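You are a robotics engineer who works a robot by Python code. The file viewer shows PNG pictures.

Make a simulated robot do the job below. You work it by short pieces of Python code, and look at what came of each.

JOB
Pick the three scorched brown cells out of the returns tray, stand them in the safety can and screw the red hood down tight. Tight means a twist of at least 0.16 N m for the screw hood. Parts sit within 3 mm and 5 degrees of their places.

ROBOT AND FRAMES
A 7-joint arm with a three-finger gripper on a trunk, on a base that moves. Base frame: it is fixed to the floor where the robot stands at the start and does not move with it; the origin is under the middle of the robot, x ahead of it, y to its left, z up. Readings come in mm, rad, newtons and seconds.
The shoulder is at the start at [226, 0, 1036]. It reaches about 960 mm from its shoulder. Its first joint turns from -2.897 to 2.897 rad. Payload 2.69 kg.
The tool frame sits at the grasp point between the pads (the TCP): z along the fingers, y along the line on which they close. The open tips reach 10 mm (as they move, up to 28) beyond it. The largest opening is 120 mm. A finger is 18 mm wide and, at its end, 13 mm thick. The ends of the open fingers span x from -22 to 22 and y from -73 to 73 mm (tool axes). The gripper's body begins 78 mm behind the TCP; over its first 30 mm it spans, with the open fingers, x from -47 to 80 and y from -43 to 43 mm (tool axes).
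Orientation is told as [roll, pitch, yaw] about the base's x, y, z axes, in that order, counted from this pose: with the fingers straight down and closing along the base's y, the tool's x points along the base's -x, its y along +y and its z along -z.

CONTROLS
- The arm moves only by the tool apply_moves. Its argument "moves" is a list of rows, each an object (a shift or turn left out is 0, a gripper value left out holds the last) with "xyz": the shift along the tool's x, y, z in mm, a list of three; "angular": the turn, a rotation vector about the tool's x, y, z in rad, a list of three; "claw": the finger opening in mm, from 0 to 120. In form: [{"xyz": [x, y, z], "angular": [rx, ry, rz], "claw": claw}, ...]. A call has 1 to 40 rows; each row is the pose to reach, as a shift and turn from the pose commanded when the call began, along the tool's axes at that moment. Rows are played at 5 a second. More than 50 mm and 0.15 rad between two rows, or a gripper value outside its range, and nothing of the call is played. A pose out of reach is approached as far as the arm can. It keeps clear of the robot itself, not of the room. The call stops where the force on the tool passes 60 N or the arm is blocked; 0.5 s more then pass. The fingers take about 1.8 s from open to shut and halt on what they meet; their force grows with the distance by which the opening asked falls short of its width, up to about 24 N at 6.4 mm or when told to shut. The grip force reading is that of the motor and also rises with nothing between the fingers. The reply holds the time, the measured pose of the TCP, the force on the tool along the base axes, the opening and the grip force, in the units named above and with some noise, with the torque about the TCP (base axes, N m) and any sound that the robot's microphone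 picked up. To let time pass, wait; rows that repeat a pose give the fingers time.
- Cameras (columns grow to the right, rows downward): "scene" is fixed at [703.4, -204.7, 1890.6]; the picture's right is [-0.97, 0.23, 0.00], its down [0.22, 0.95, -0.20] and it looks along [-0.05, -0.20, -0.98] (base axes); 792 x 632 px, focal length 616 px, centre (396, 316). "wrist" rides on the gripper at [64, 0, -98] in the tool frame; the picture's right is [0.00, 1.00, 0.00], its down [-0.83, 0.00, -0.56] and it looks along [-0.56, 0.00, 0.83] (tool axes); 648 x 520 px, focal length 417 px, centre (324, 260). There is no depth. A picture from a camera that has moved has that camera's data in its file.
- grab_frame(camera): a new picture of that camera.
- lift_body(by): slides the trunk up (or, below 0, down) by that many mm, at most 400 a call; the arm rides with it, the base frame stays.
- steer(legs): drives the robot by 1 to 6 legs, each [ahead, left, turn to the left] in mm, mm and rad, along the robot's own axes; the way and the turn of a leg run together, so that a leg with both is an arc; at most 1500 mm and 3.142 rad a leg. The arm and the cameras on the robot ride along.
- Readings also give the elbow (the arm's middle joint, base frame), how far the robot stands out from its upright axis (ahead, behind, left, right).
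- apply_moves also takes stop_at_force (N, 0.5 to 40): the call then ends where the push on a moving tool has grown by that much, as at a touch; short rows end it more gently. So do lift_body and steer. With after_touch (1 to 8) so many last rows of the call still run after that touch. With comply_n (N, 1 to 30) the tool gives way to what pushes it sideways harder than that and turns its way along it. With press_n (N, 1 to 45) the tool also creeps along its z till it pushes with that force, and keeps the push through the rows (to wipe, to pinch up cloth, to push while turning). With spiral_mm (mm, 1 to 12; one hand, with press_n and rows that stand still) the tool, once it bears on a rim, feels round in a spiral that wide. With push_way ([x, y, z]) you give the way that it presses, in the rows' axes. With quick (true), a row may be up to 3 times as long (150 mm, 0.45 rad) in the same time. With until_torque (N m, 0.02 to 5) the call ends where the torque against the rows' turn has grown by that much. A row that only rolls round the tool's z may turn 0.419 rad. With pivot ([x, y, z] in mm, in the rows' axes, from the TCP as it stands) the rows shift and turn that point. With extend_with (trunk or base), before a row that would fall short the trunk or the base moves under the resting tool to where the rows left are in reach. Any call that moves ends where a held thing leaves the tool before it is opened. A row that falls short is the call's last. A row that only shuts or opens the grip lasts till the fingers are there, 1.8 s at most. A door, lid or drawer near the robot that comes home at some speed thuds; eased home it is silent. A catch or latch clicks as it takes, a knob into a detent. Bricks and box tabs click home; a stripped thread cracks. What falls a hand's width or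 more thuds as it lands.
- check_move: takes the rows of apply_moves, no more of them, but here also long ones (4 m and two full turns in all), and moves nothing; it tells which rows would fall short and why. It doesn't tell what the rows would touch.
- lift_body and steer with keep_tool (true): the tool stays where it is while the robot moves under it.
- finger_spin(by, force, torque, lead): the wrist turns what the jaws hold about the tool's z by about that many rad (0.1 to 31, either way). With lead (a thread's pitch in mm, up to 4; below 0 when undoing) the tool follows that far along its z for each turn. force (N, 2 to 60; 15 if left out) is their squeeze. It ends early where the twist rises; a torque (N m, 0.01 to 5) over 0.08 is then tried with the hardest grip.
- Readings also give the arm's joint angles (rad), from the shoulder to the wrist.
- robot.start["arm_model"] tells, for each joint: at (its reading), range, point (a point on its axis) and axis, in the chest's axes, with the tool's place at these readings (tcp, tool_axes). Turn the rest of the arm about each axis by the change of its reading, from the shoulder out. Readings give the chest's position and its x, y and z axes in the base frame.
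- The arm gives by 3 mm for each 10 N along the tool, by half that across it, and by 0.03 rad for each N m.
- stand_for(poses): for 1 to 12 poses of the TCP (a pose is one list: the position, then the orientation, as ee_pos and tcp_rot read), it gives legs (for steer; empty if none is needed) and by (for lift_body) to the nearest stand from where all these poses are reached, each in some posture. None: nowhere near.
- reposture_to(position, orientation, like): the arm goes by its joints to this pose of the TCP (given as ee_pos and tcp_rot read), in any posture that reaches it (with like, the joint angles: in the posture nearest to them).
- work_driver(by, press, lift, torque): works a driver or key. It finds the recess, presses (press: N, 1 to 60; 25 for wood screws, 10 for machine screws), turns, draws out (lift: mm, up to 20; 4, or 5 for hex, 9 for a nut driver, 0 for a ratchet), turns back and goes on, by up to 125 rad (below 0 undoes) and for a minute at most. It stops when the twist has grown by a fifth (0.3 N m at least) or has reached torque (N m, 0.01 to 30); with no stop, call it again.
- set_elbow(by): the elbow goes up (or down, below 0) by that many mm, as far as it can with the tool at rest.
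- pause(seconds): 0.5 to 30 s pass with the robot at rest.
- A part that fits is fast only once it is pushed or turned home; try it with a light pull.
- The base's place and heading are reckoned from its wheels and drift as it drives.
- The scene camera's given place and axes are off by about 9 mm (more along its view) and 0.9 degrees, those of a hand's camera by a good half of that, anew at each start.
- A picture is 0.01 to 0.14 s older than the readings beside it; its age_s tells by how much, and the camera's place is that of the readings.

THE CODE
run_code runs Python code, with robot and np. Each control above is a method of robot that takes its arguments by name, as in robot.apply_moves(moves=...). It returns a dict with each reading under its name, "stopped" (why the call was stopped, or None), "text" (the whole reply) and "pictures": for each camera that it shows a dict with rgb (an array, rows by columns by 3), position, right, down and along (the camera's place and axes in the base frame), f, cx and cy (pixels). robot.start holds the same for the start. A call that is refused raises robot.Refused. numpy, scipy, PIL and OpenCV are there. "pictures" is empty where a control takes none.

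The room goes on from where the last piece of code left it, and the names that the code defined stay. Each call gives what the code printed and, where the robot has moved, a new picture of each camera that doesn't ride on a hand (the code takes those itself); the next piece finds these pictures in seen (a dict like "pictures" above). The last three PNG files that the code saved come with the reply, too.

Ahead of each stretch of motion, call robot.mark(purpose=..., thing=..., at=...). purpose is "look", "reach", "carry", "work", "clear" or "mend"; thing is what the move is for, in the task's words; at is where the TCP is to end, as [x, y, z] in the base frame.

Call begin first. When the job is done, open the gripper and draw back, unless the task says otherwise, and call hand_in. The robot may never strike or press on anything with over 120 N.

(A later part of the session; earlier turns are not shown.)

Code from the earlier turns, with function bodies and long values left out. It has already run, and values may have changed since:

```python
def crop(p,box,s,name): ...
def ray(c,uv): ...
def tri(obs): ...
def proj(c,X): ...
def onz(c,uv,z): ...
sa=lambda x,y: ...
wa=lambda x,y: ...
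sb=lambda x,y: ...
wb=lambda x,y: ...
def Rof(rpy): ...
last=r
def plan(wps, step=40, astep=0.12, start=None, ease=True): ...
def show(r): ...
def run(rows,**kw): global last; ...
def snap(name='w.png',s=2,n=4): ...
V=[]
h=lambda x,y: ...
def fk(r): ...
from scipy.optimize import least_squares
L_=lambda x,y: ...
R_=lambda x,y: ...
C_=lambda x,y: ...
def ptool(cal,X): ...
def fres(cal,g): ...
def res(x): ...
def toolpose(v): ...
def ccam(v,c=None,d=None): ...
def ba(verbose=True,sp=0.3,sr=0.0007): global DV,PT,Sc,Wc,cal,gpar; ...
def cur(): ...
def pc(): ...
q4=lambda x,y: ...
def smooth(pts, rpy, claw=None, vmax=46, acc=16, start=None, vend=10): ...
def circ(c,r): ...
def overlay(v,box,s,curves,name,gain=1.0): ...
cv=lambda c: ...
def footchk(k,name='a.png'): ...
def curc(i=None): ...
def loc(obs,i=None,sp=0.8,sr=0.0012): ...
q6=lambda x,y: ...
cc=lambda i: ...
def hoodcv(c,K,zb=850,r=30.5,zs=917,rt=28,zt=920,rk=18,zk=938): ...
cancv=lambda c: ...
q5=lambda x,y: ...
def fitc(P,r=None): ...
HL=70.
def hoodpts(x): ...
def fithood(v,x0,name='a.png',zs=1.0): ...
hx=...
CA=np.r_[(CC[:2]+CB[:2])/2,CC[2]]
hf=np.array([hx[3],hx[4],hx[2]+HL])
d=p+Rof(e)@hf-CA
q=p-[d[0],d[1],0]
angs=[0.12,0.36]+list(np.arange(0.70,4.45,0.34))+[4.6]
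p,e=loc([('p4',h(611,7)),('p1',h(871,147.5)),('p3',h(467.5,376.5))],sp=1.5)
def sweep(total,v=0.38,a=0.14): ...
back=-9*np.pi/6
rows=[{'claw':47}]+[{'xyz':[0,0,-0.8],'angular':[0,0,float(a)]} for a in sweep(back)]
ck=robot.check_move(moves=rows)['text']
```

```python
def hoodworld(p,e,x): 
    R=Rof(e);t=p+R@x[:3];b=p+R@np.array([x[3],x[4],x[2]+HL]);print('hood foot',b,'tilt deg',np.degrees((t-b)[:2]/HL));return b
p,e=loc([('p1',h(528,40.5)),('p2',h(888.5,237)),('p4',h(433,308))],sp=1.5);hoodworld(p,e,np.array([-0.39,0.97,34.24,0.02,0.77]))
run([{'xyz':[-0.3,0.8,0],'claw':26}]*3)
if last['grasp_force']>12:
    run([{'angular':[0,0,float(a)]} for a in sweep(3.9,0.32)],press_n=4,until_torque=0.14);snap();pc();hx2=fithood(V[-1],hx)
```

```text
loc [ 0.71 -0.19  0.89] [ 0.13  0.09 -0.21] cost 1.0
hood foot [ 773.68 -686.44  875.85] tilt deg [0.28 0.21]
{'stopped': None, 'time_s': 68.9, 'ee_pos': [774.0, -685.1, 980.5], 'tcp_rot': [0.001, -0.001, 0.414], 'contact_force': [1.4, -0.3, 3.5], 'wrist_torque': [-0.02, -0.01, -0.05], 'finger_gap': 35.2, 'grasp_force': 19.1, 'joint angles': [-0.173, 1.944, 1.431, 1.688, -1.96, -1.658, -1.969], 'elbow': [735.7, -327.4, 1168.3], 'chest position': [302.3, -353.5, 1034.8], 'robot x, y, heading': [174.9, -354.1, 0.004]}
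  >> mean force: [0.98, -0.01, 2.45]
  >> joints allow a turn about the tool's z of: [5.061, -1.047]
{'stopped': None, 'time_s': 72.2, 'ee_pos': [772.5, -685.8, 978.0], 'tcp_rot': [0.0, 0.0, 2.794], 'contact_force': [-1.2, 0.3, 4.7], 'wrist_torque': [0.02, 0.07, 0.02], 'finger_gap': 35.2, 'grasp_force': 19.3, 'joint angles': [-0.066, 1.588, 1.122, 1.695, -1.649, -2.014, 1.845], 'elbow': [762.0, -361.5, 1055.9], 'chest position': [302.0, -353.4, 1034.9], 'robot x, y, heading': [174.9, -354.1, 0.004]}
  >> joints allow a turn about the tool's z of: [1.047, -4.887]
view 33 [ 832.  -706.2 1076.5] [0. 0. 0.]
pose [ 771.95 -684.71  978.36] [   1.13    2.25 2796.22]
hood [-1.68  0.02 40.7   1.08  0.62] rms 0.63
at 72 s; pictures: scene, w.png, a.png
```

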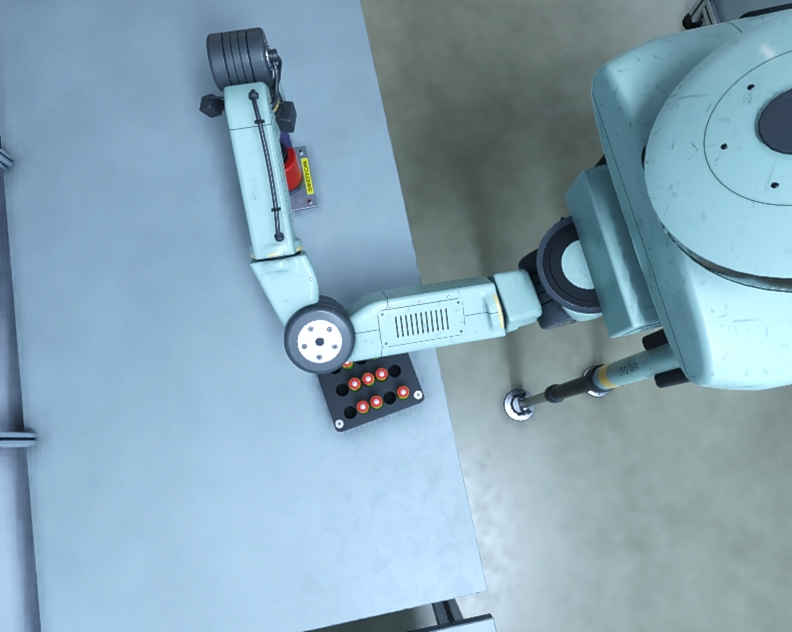

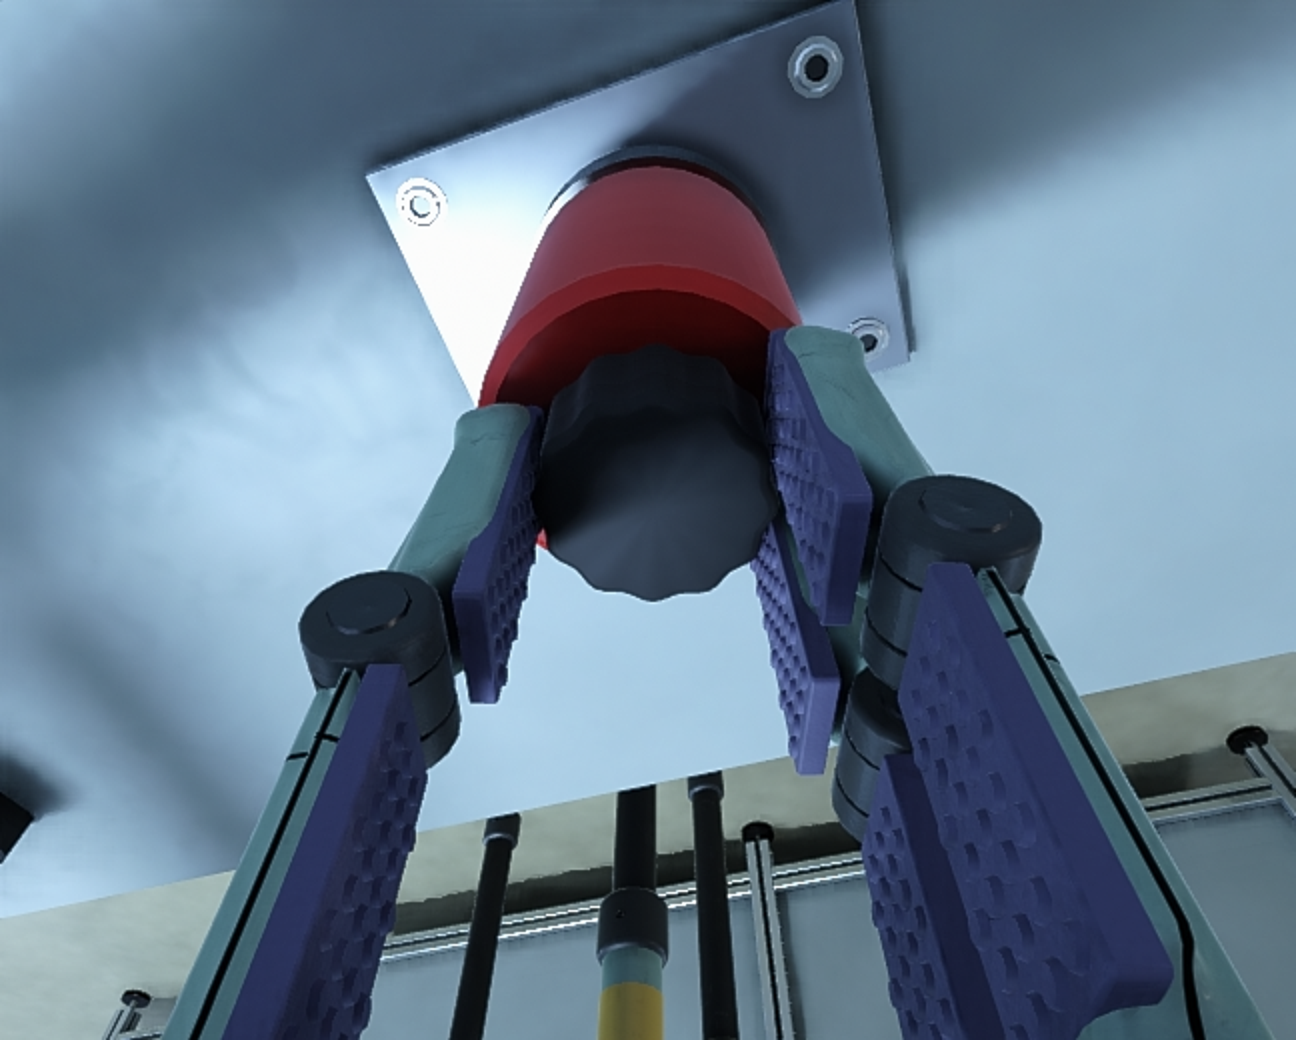

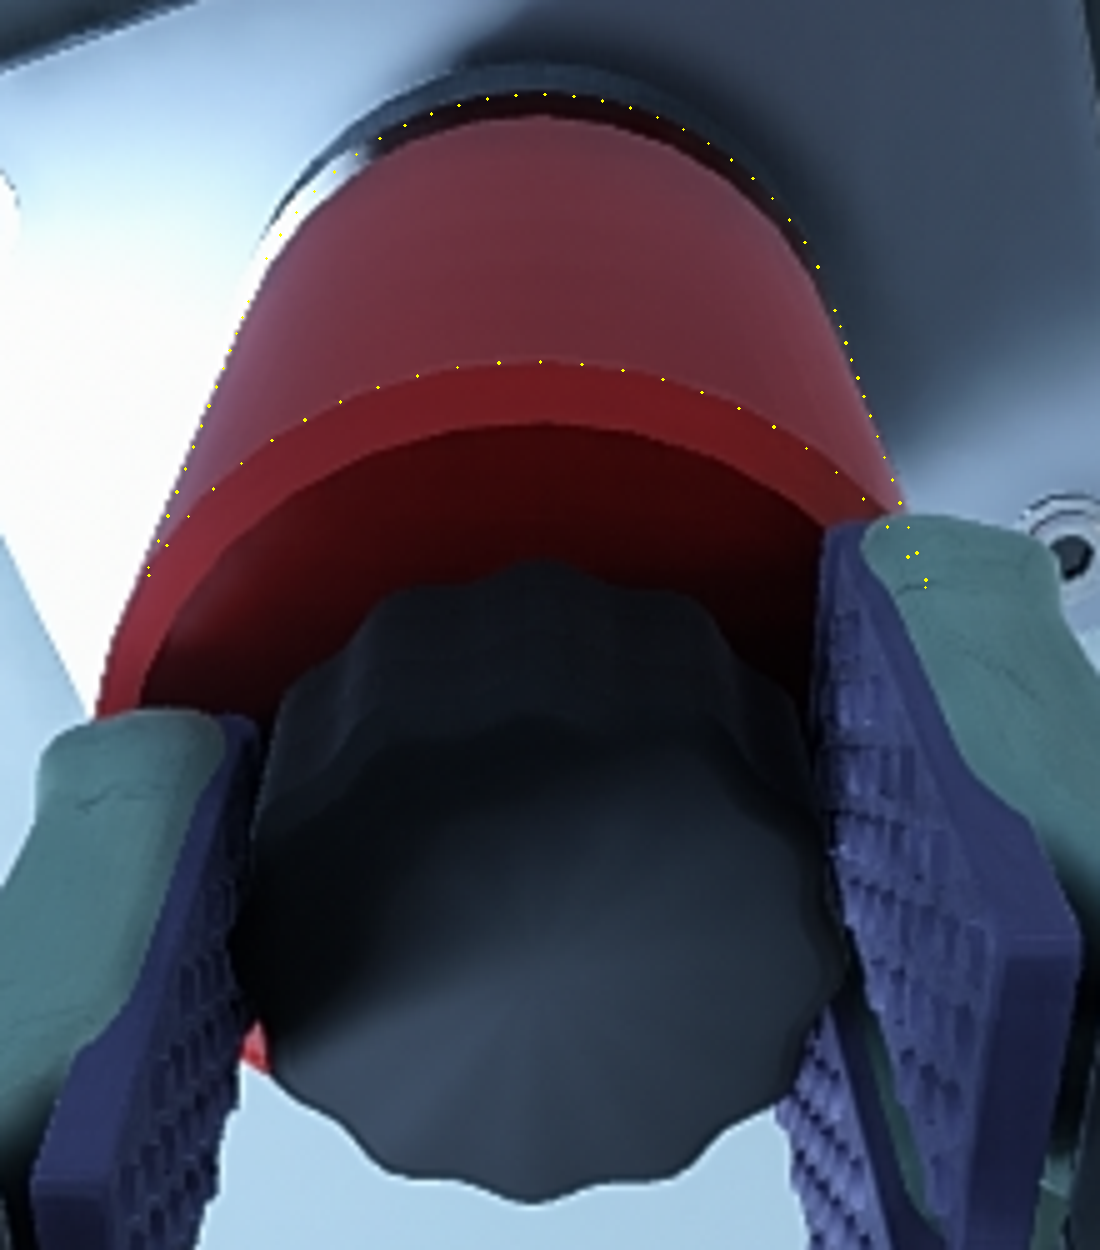

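```python
run([{'claw':46}]*2)
if last['finger_gap']>42:
    rows=[{'xyz':[0,0,-1.2],'angular':[0,0,float(a)]} for a in sweep(-4.19)]
    ck=robot.check_move(moves=rows)['text'];print(ck)
    if ck.startswith('every'):
        run(rows);snap();pc();hx2=fithood(V[-1],hx)
```

```text
{'stopped': None, 'time_s': 73.3, 'ee_pos': [772.4, -685.7, 978.0], 'tcp_rot': [-0.001, 0.0, 2.788], 'contact_force': [0.1, -0.2, -0.3], 'wrist_torque': [-0.02, -0.01, 0.0], 'finger_gap': 45.7, 'grasp_force': 0.0, 'joint angles': [-0.066, 1.588, 1.121, 1.696, -1.649, -2.014, 1.847], 'elbow': [762.0, -361.5, 1055.9], 'chest position': [302.4, -353.5, 1034.8], 'robot x, y, heading': [174.9, -354.1, 0.004]}
  >> mean force: [-0.02, 0.11, 0.14]
  >> joints allow a turn about the tool's z of: [1.047, -4.887]
every row is in reach
{'stopped': None, 'time_s': 76.4, 'ee_pos': [773.0, -686.6, 977.2], 'tcp_rot': [0.0, 0.001, 0.707], 'contact_force': [-0.4, 0.1, 1.3], 'wrist_torque': [-0.02, 0.01, 0.0], 'finger_gap': 45.7, 'grasp_force': 0.1, 'joint angles': [-0.169, 1.927, 1.422, 1.689, -1.946, -1.667, -2.267], 'elbow': [735.3, -329.7, 1165.5], 'chest position': [302.2, -353.5, 1035.3], 'robot x, y, heading': [174.8, -354.1, 0.002]}
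  >> joints allow a turn about the tool's z of: [5.236, -0.698]
view 34 [ 724.6 -728.6 1075.1] [0. 0. 0.]
pose [ 773.15 -686.91  977.1 ] [ -0.01   0.05 709.58]
hood [-0.8   0.25 34.14 -0.41  0.2 ] rms 0.19
at 76 s; pictures: scene, w.png, a.png
```

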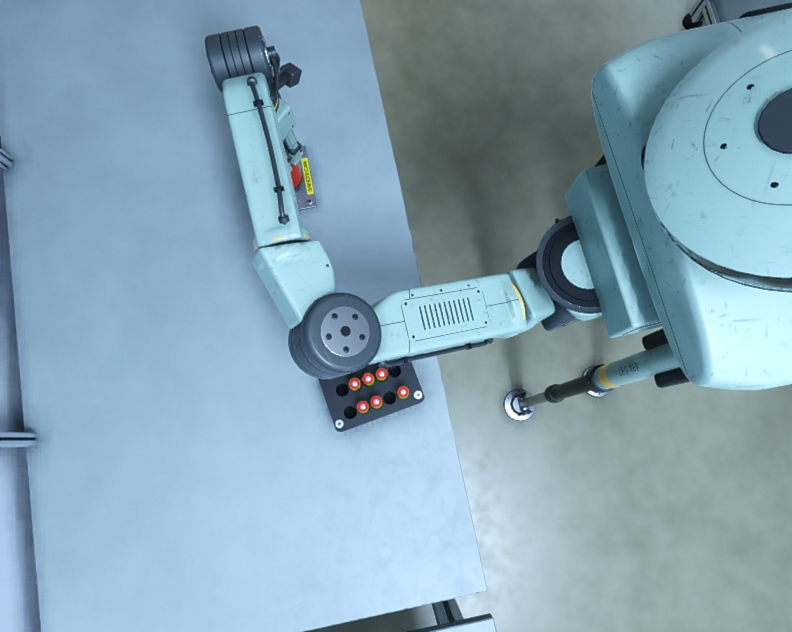

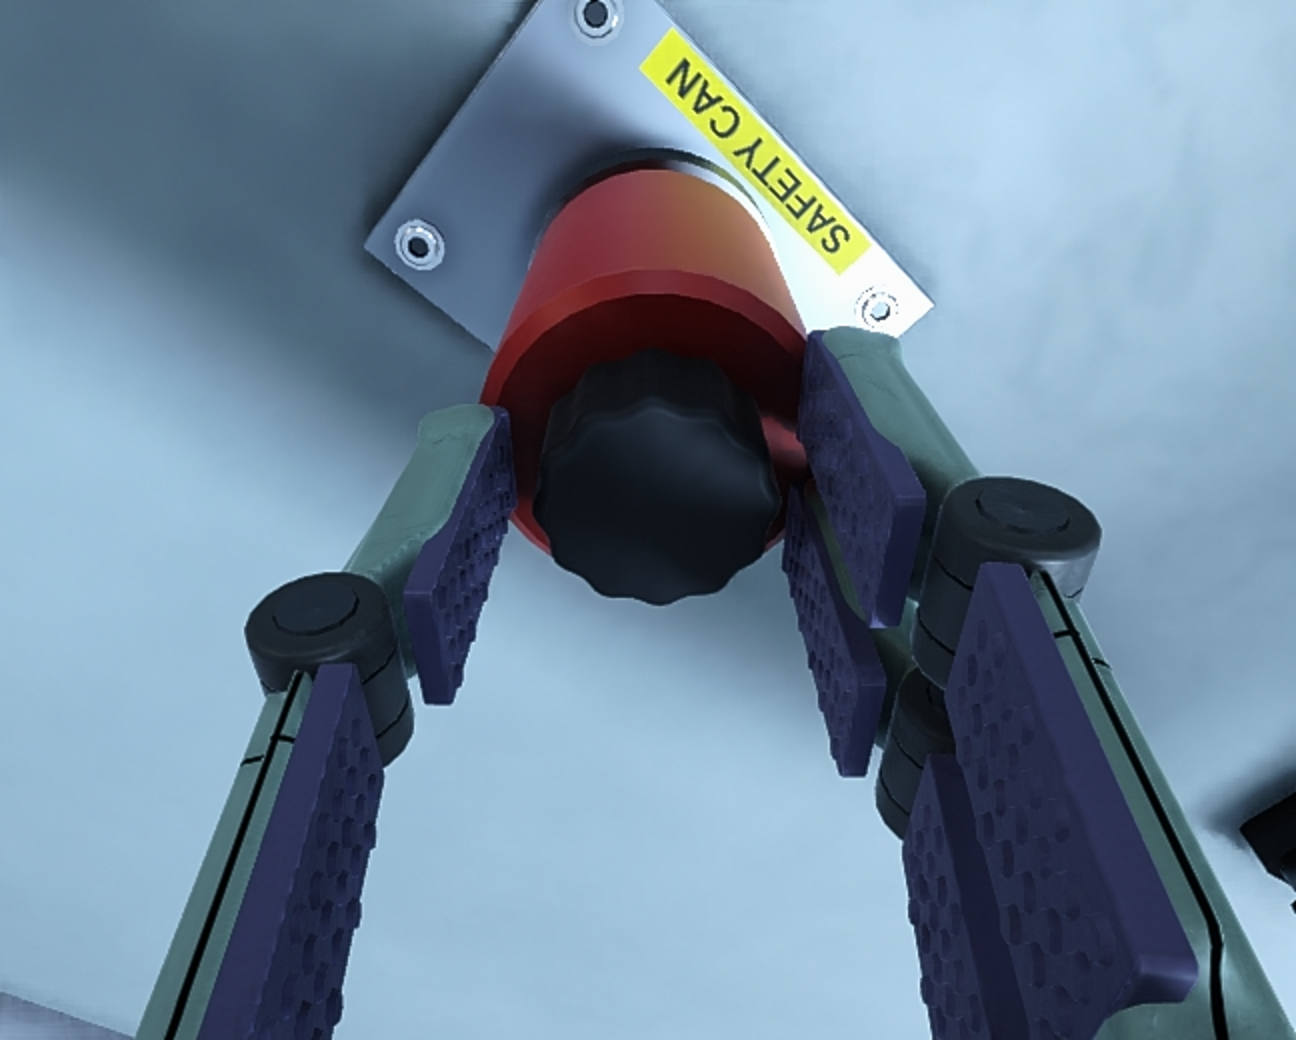

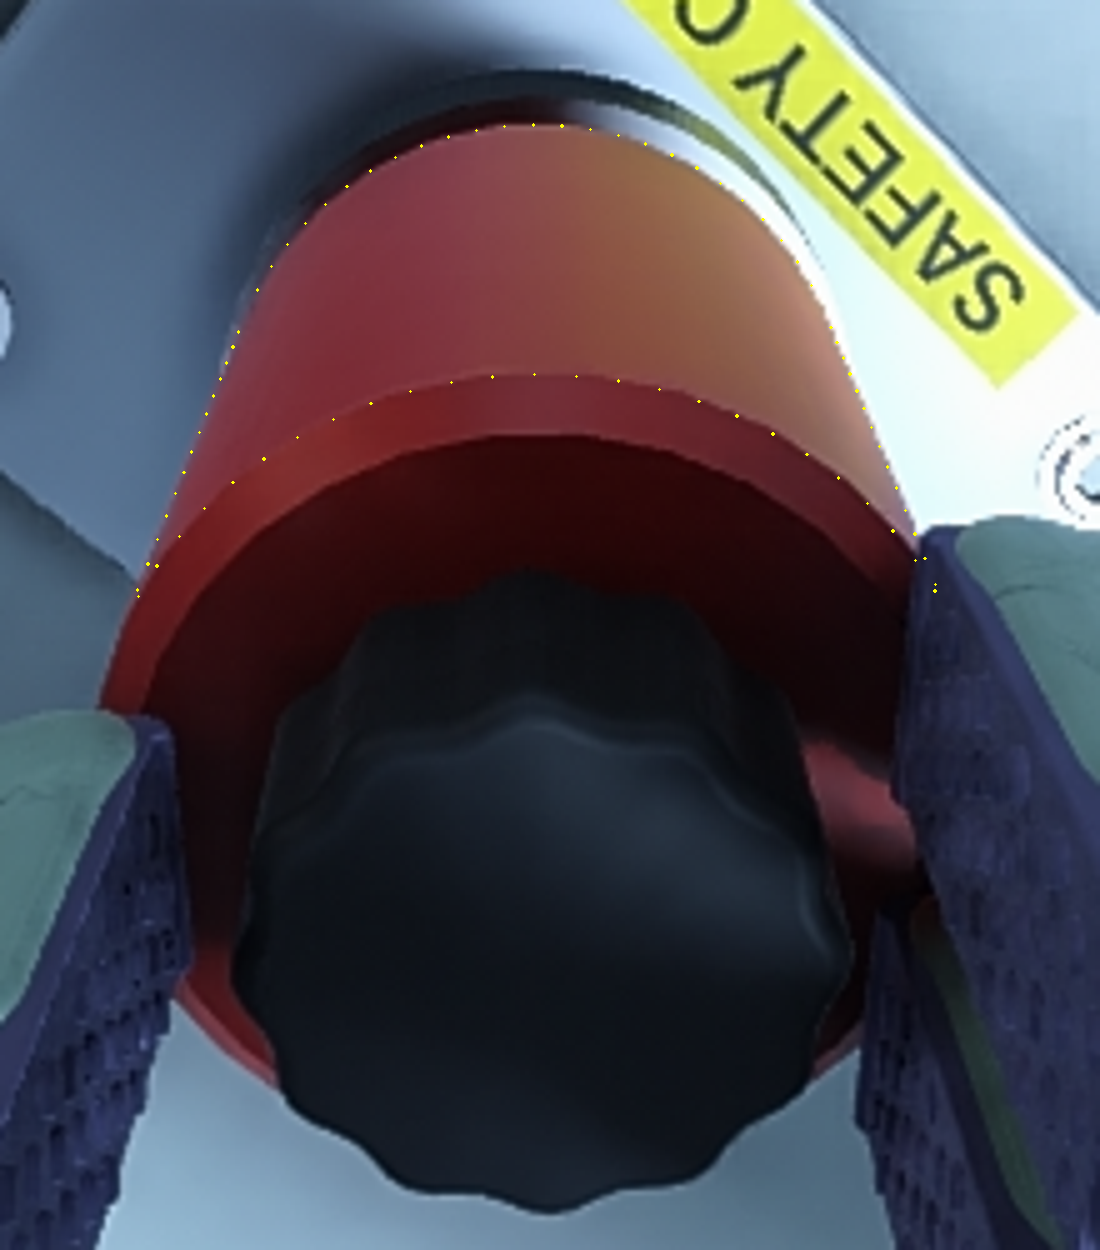

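```python
p,e=loc([('p1',h(597,13)),('p2',h(878,307.5)),('p4',h(420,244))],sp=1.5);hoodworld(p,e,hx2)
run([{'xyz':[-0.6,0.2,-0.4],'claw':29.5}]*2)
last=robot.finger_spin(by=14,force=16,torque=0.26,lead=3);show(last)
snap();pc();hx2=fithood(V[-1],hx)
```

```text
loc [ 0.21 -0.1   1.91] [-0.02 -0.04  0.35] cost 1.91
hood foot [ 773.54 -686.6   874.87] tilt deg [0.21 0.25]
{'stopped': None, 'time_s': 77.3, 'ee_pos': [772.9, -686.4, 977.7], 'tcp_rot': [0.0, 0.001, 0.705], 'contact_force': [-2.3, 1.5, -0.7], 'wrist_torque': [0.0, 0.05, 0.01], 'finger_gap': 35.4, 'grasp_force': 18.6, 'joint angles': [-0.171, 1.929, 1.421, 1.689, -1.946, -1.669, -2.265], 'elbow': [735.3, -329.7, 1165.5], 'chest position': [302.2, -353.5, 1035.2], 'robot x, y, heading': [174.8, -354.1, 0.002]}
  >> joints allow a turn about the tool's z of: [5.236, -0.698]
{'stopped': 'the twist at the wrist rose to the torque asked for', 'time_s': 111.3, 'ee_pos': [772.2, -685.9, 972.6], 'tcp_rot': [0.009, -0.003, -1.319], 'contact_force': [0.6, 0.1, 0.0], 'wrist_torque': [0.0, -0.02, -0.01], 'finger_gap': 52.9, 'grasp_force': 0.1, 'joint angles': [-0.058, 1.562, 1.11, 1.707, -1.616, -2.03, -0.332], 'elbow': [764.2, -360.6, 1049.3], 'chest position': [302.4, -353.5, 1035.2], 'robot x, y, heading': [174.9, -354.1, 0.004]}
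  >> mean force: [-0.17, -0.02, 0.18]
  >> fingers rolled: 11.414
  >> strokes: 7
  >> stopped: the twist at the wrist rose to the torque asked for
view 35 [ 754.7 -624.2 1071.1] [0. 0. 0.]
pose [ 771.98 -686.05  973.24] [   10.7     -2.17 -1314.62]
hood [-0.34  0.23 34.6   0.13 -0.69] rms 0.19
at 111 s; pictures: scene, w.png, a.png
```

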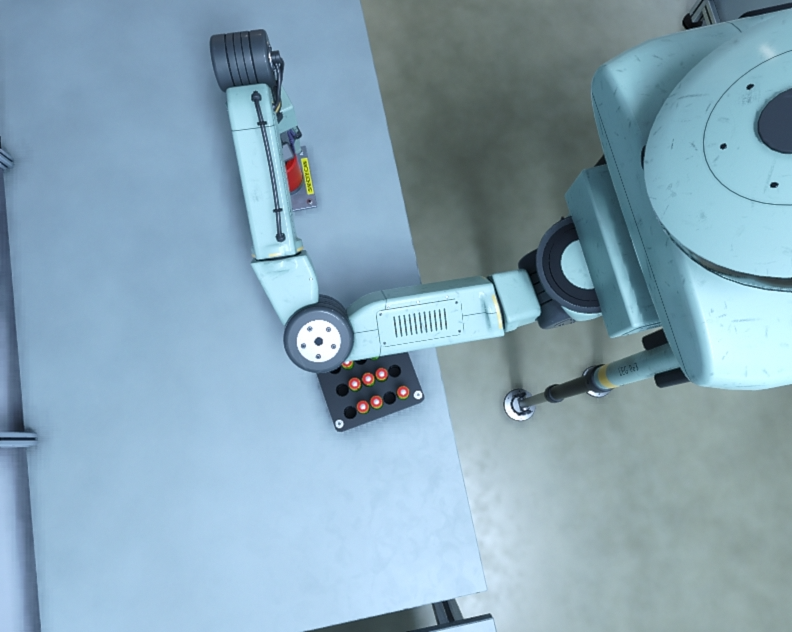

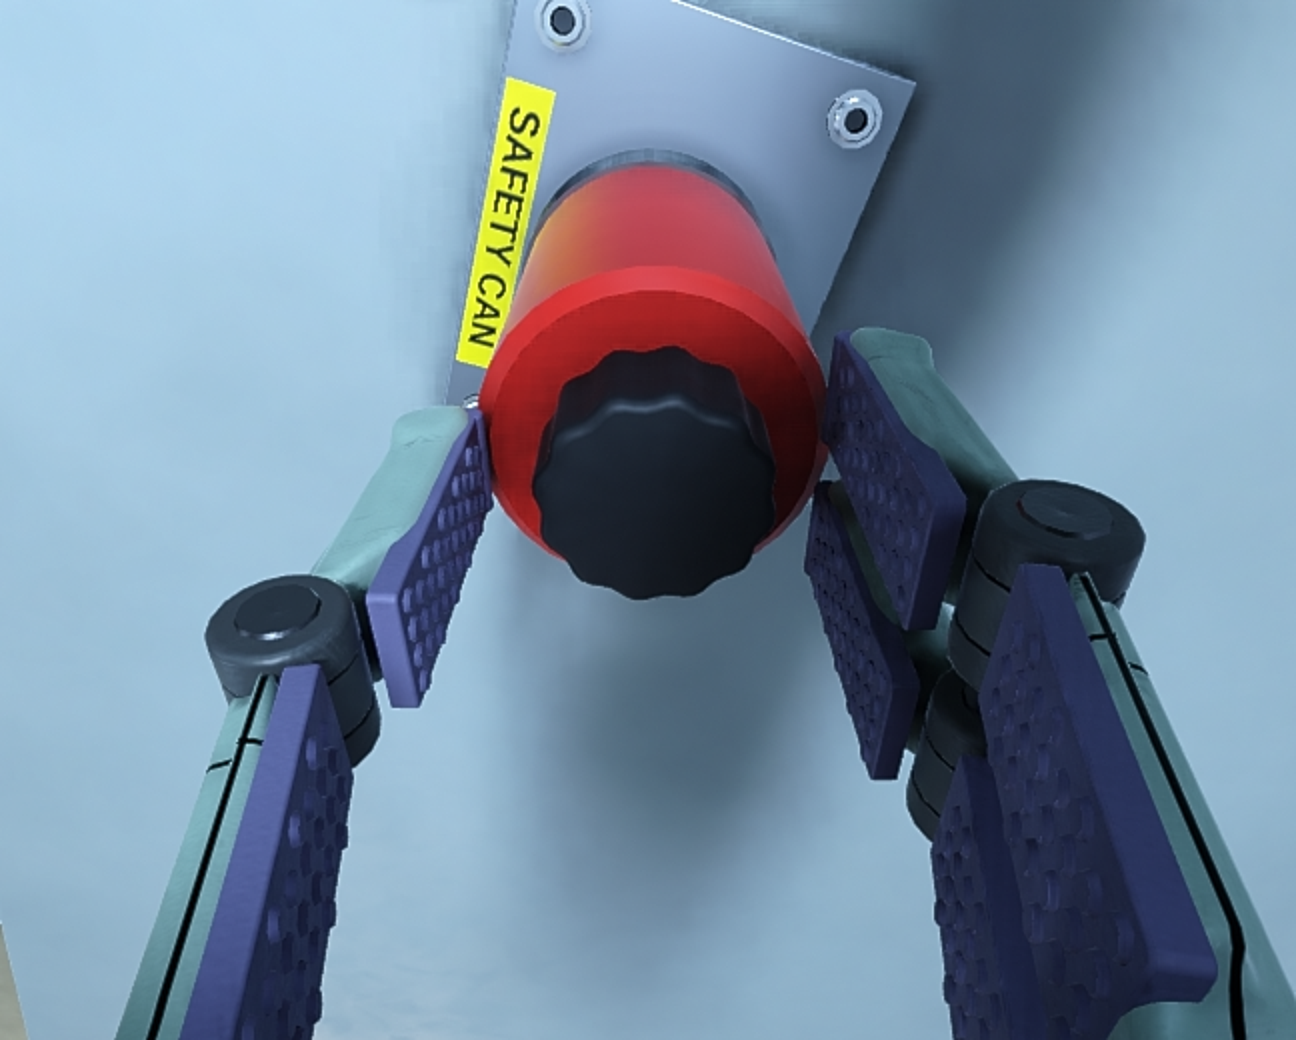

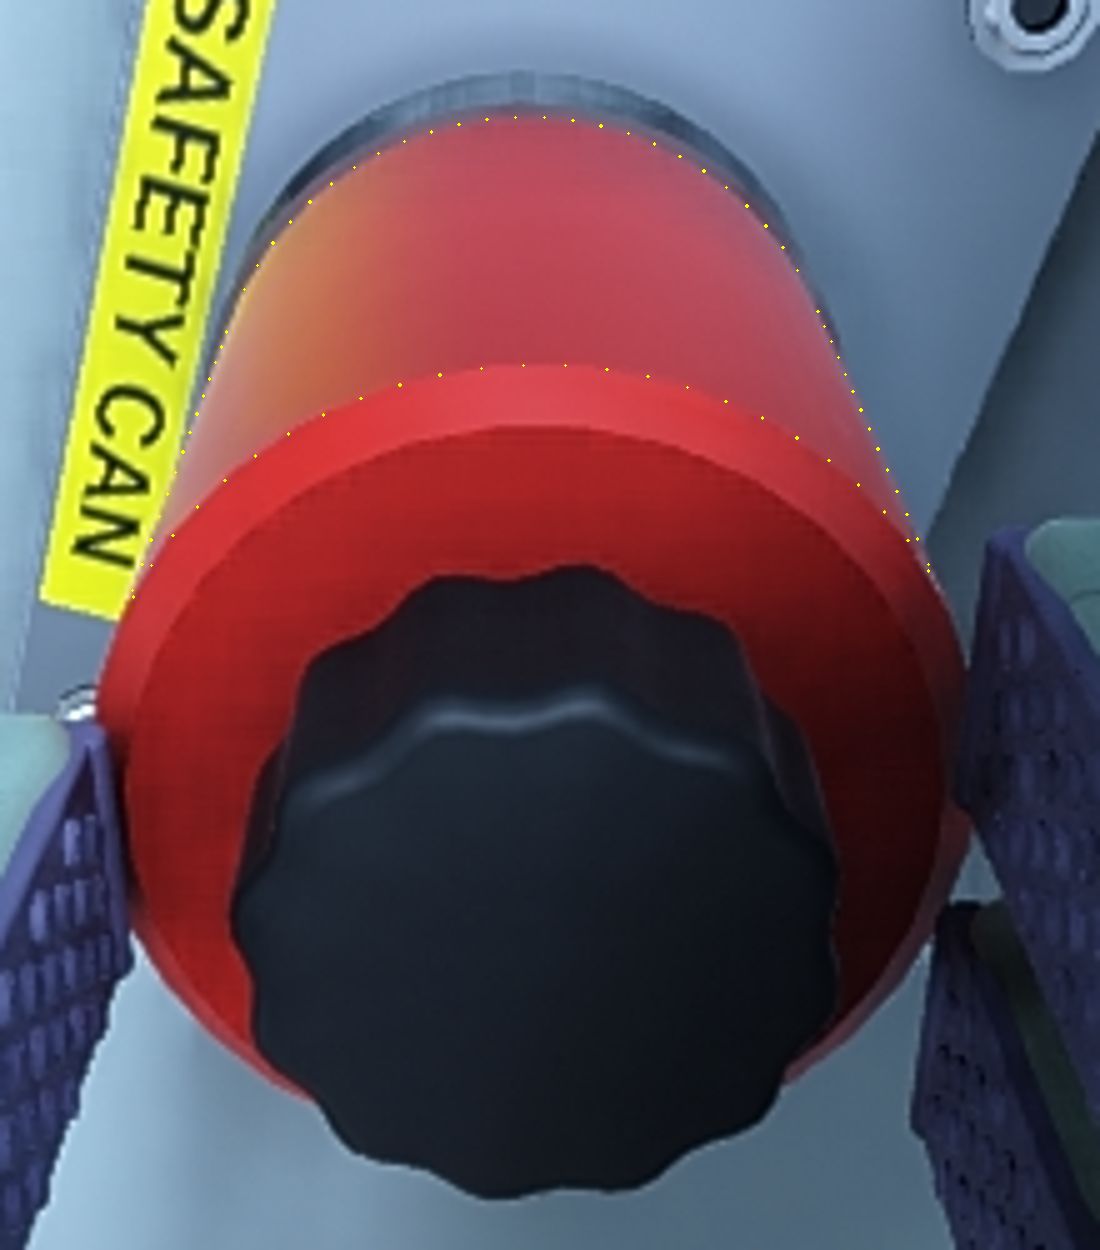

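```python
print(last['text'])
p,e=loc([('p2',h(563,19)),('p3',h(854.5,118))],sp=1.5);hoodworld(p,e,hx2)
# collar top edge from oblique and steep views
E=[(0,(350+(x-630)/12,260+y/12)) for x,y in[(1120,256),(1000,278),(1250,278)]]+[(1,(x/9,140+y/9)) for x,y in[(20,312),(150,395),(260,510),(335,680)]]
E+=[(6,(280+x/6,75+y/6)) for x,y in[(405,88),(250,128),(560,122)]]
s=least_squares(lambda y:[np.linalg.norm(onz(cc(i),uv,y[0])[:2]-CA[:2])-y[1] for i,uv in E],[868,31]);print('collar z,r',s.x,np.abs(s.fun).max())
```

```text
time_s: 111.3
ee_pos: [772.2, -685.9, 972.6]
tcp_rot: [0.009, -0.003, -1.319]
contact_force: [0.6, 0.1, 0.0]
mean force: [-0.17, -0.02, 0.18]
wrist_torque: [0.0, -0.02, -0.01]
finger_gap: 52.9
grasp_force: 0.1
joint angles: [-0.058, 1.562, 1.11, 1.707, -1.616, -2.03, -0.332]
elbow: [764.2, -360.6, 1049.3]
trunk travel left (down, up): [-612.0, 1.0]
robot x, y, heading: [174.9, -354.1, 0.004]
stands out: [661.0, 306.0, 306.0, 384.0]
chest position: [302.4, -353.5, 1035.2]
chest axes: [[1.0, 0.0044, 0.0], [-0.0044, 1.0, 0.0], [0.0, 0.0, 1.0]]
fingers rolled: 11.414
strokes: 7
stopped: the twist at the wrist rose to the torque asked for
loc [ 1.16 -1.03  0.03] [-0.08 -0.15 -0.85] cost 2.5
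hood foot [ 773.6  -687.07  868.67] tilt deg [ 0.2  -0.22]
collar z,r [869.32  31.2 ] 0.6871377206230918
at 111 s; pictures: none, as the robot has not moved
```

```python
p,e=curc()
robot.mark(purpose='clear',thing='red hood',at=[685,-680,1065])
rows=smooth([p+[0,0,35],p+[-10,1,60],p+[-35,2,78],[685,-680,1065]],[0,0,e[2]],claw=80,acc=14,start=(p,e))
ck=robot.check_move(moves=rows)['text'];print(ck)
if ck.startswith('every'):
    run(rows);snap()
    sc=robot.grab_frame(camera='scene')['pictures']['scene'];crop(sc,(230,110,450,450),3,'a.png')
```

```text
every row is in reach
{'stopped': None, 'time_s': 112.9, 'ee_pos': [684.7, -679.5, 1066.6], 'tcp_rot': [0.008, 0.003, -1.321], 'contact_force': [-1.1, 0.7, -0.2], 'wrist_torque': [0.0, 0.02, 0.0], 'finger_gap': 80.2, 'grasp_force': 0.0, 'joint angles': [-0.12, 1.937, 1.145, 1.784, -2.035, -1.881, -0.49], 'elbow': [730.8, -344.7, 1176.5], 'chest position': [302.3, -353.5, 1035.2], 'robot x, y, heading': [174.9, -354.1, 0.004]}
  >> joints allow a turn about the tool's z of: [3.491, -2.618]
view 36 [ 667.9 -617.  1163.9] [0. 0. 0.]
at 113 s; pictures: scene, w.png, a.png
```

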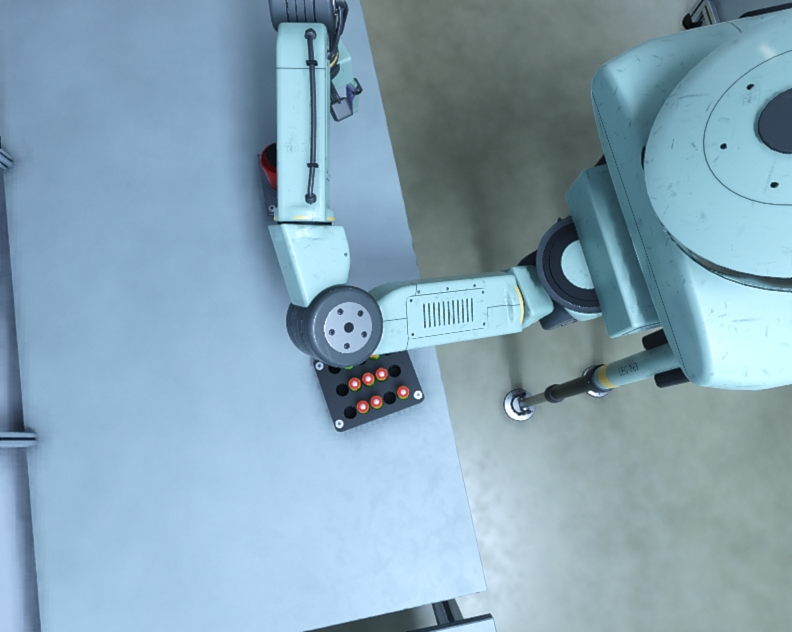

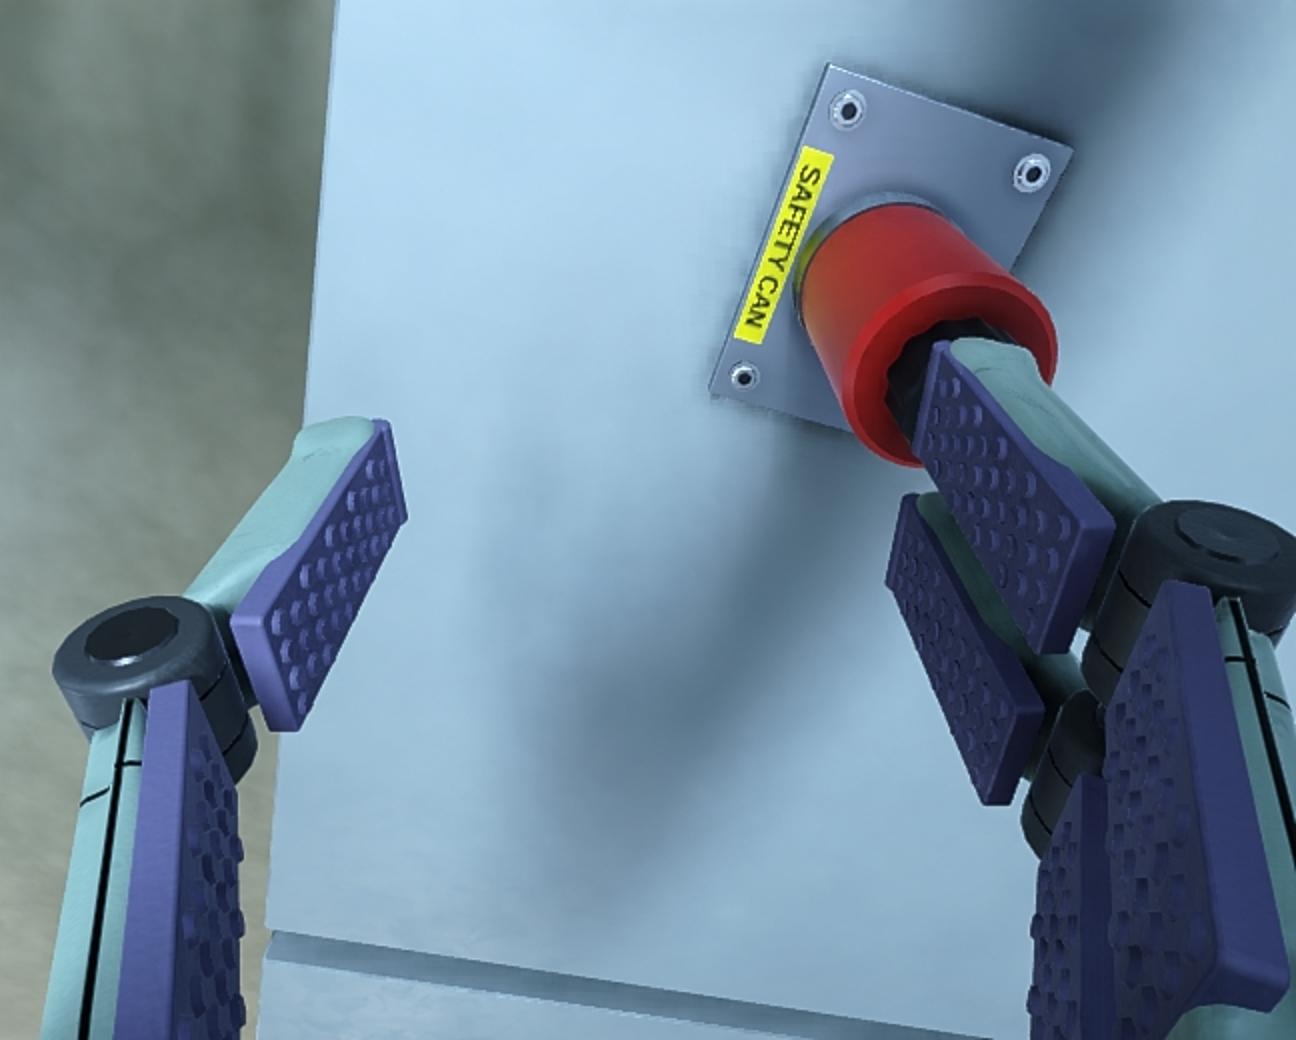

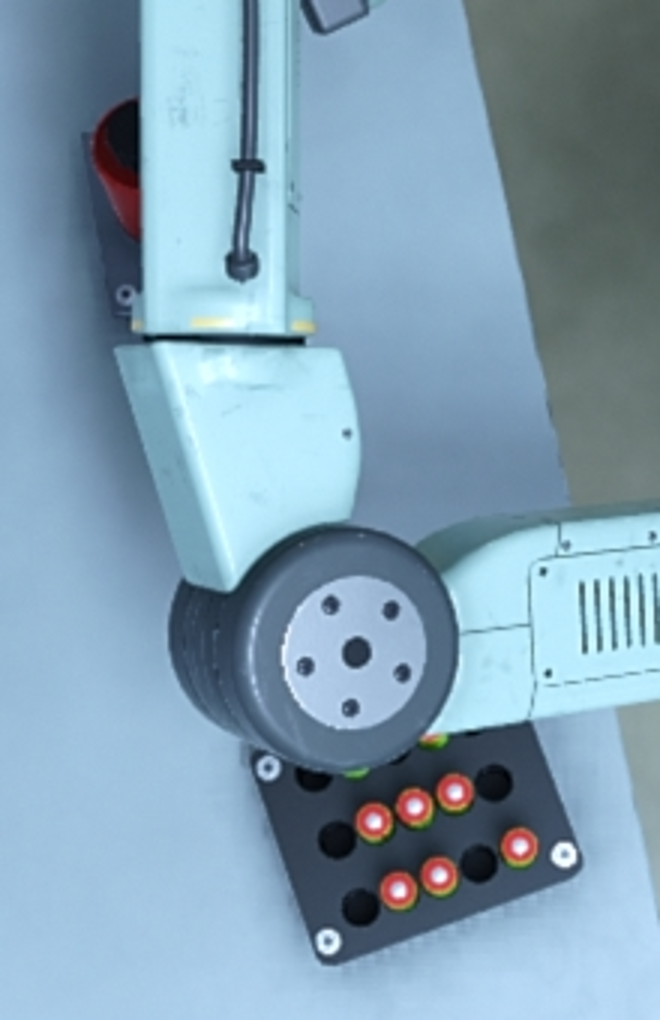

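Request:
hand_in()

```text
Handed in.
```

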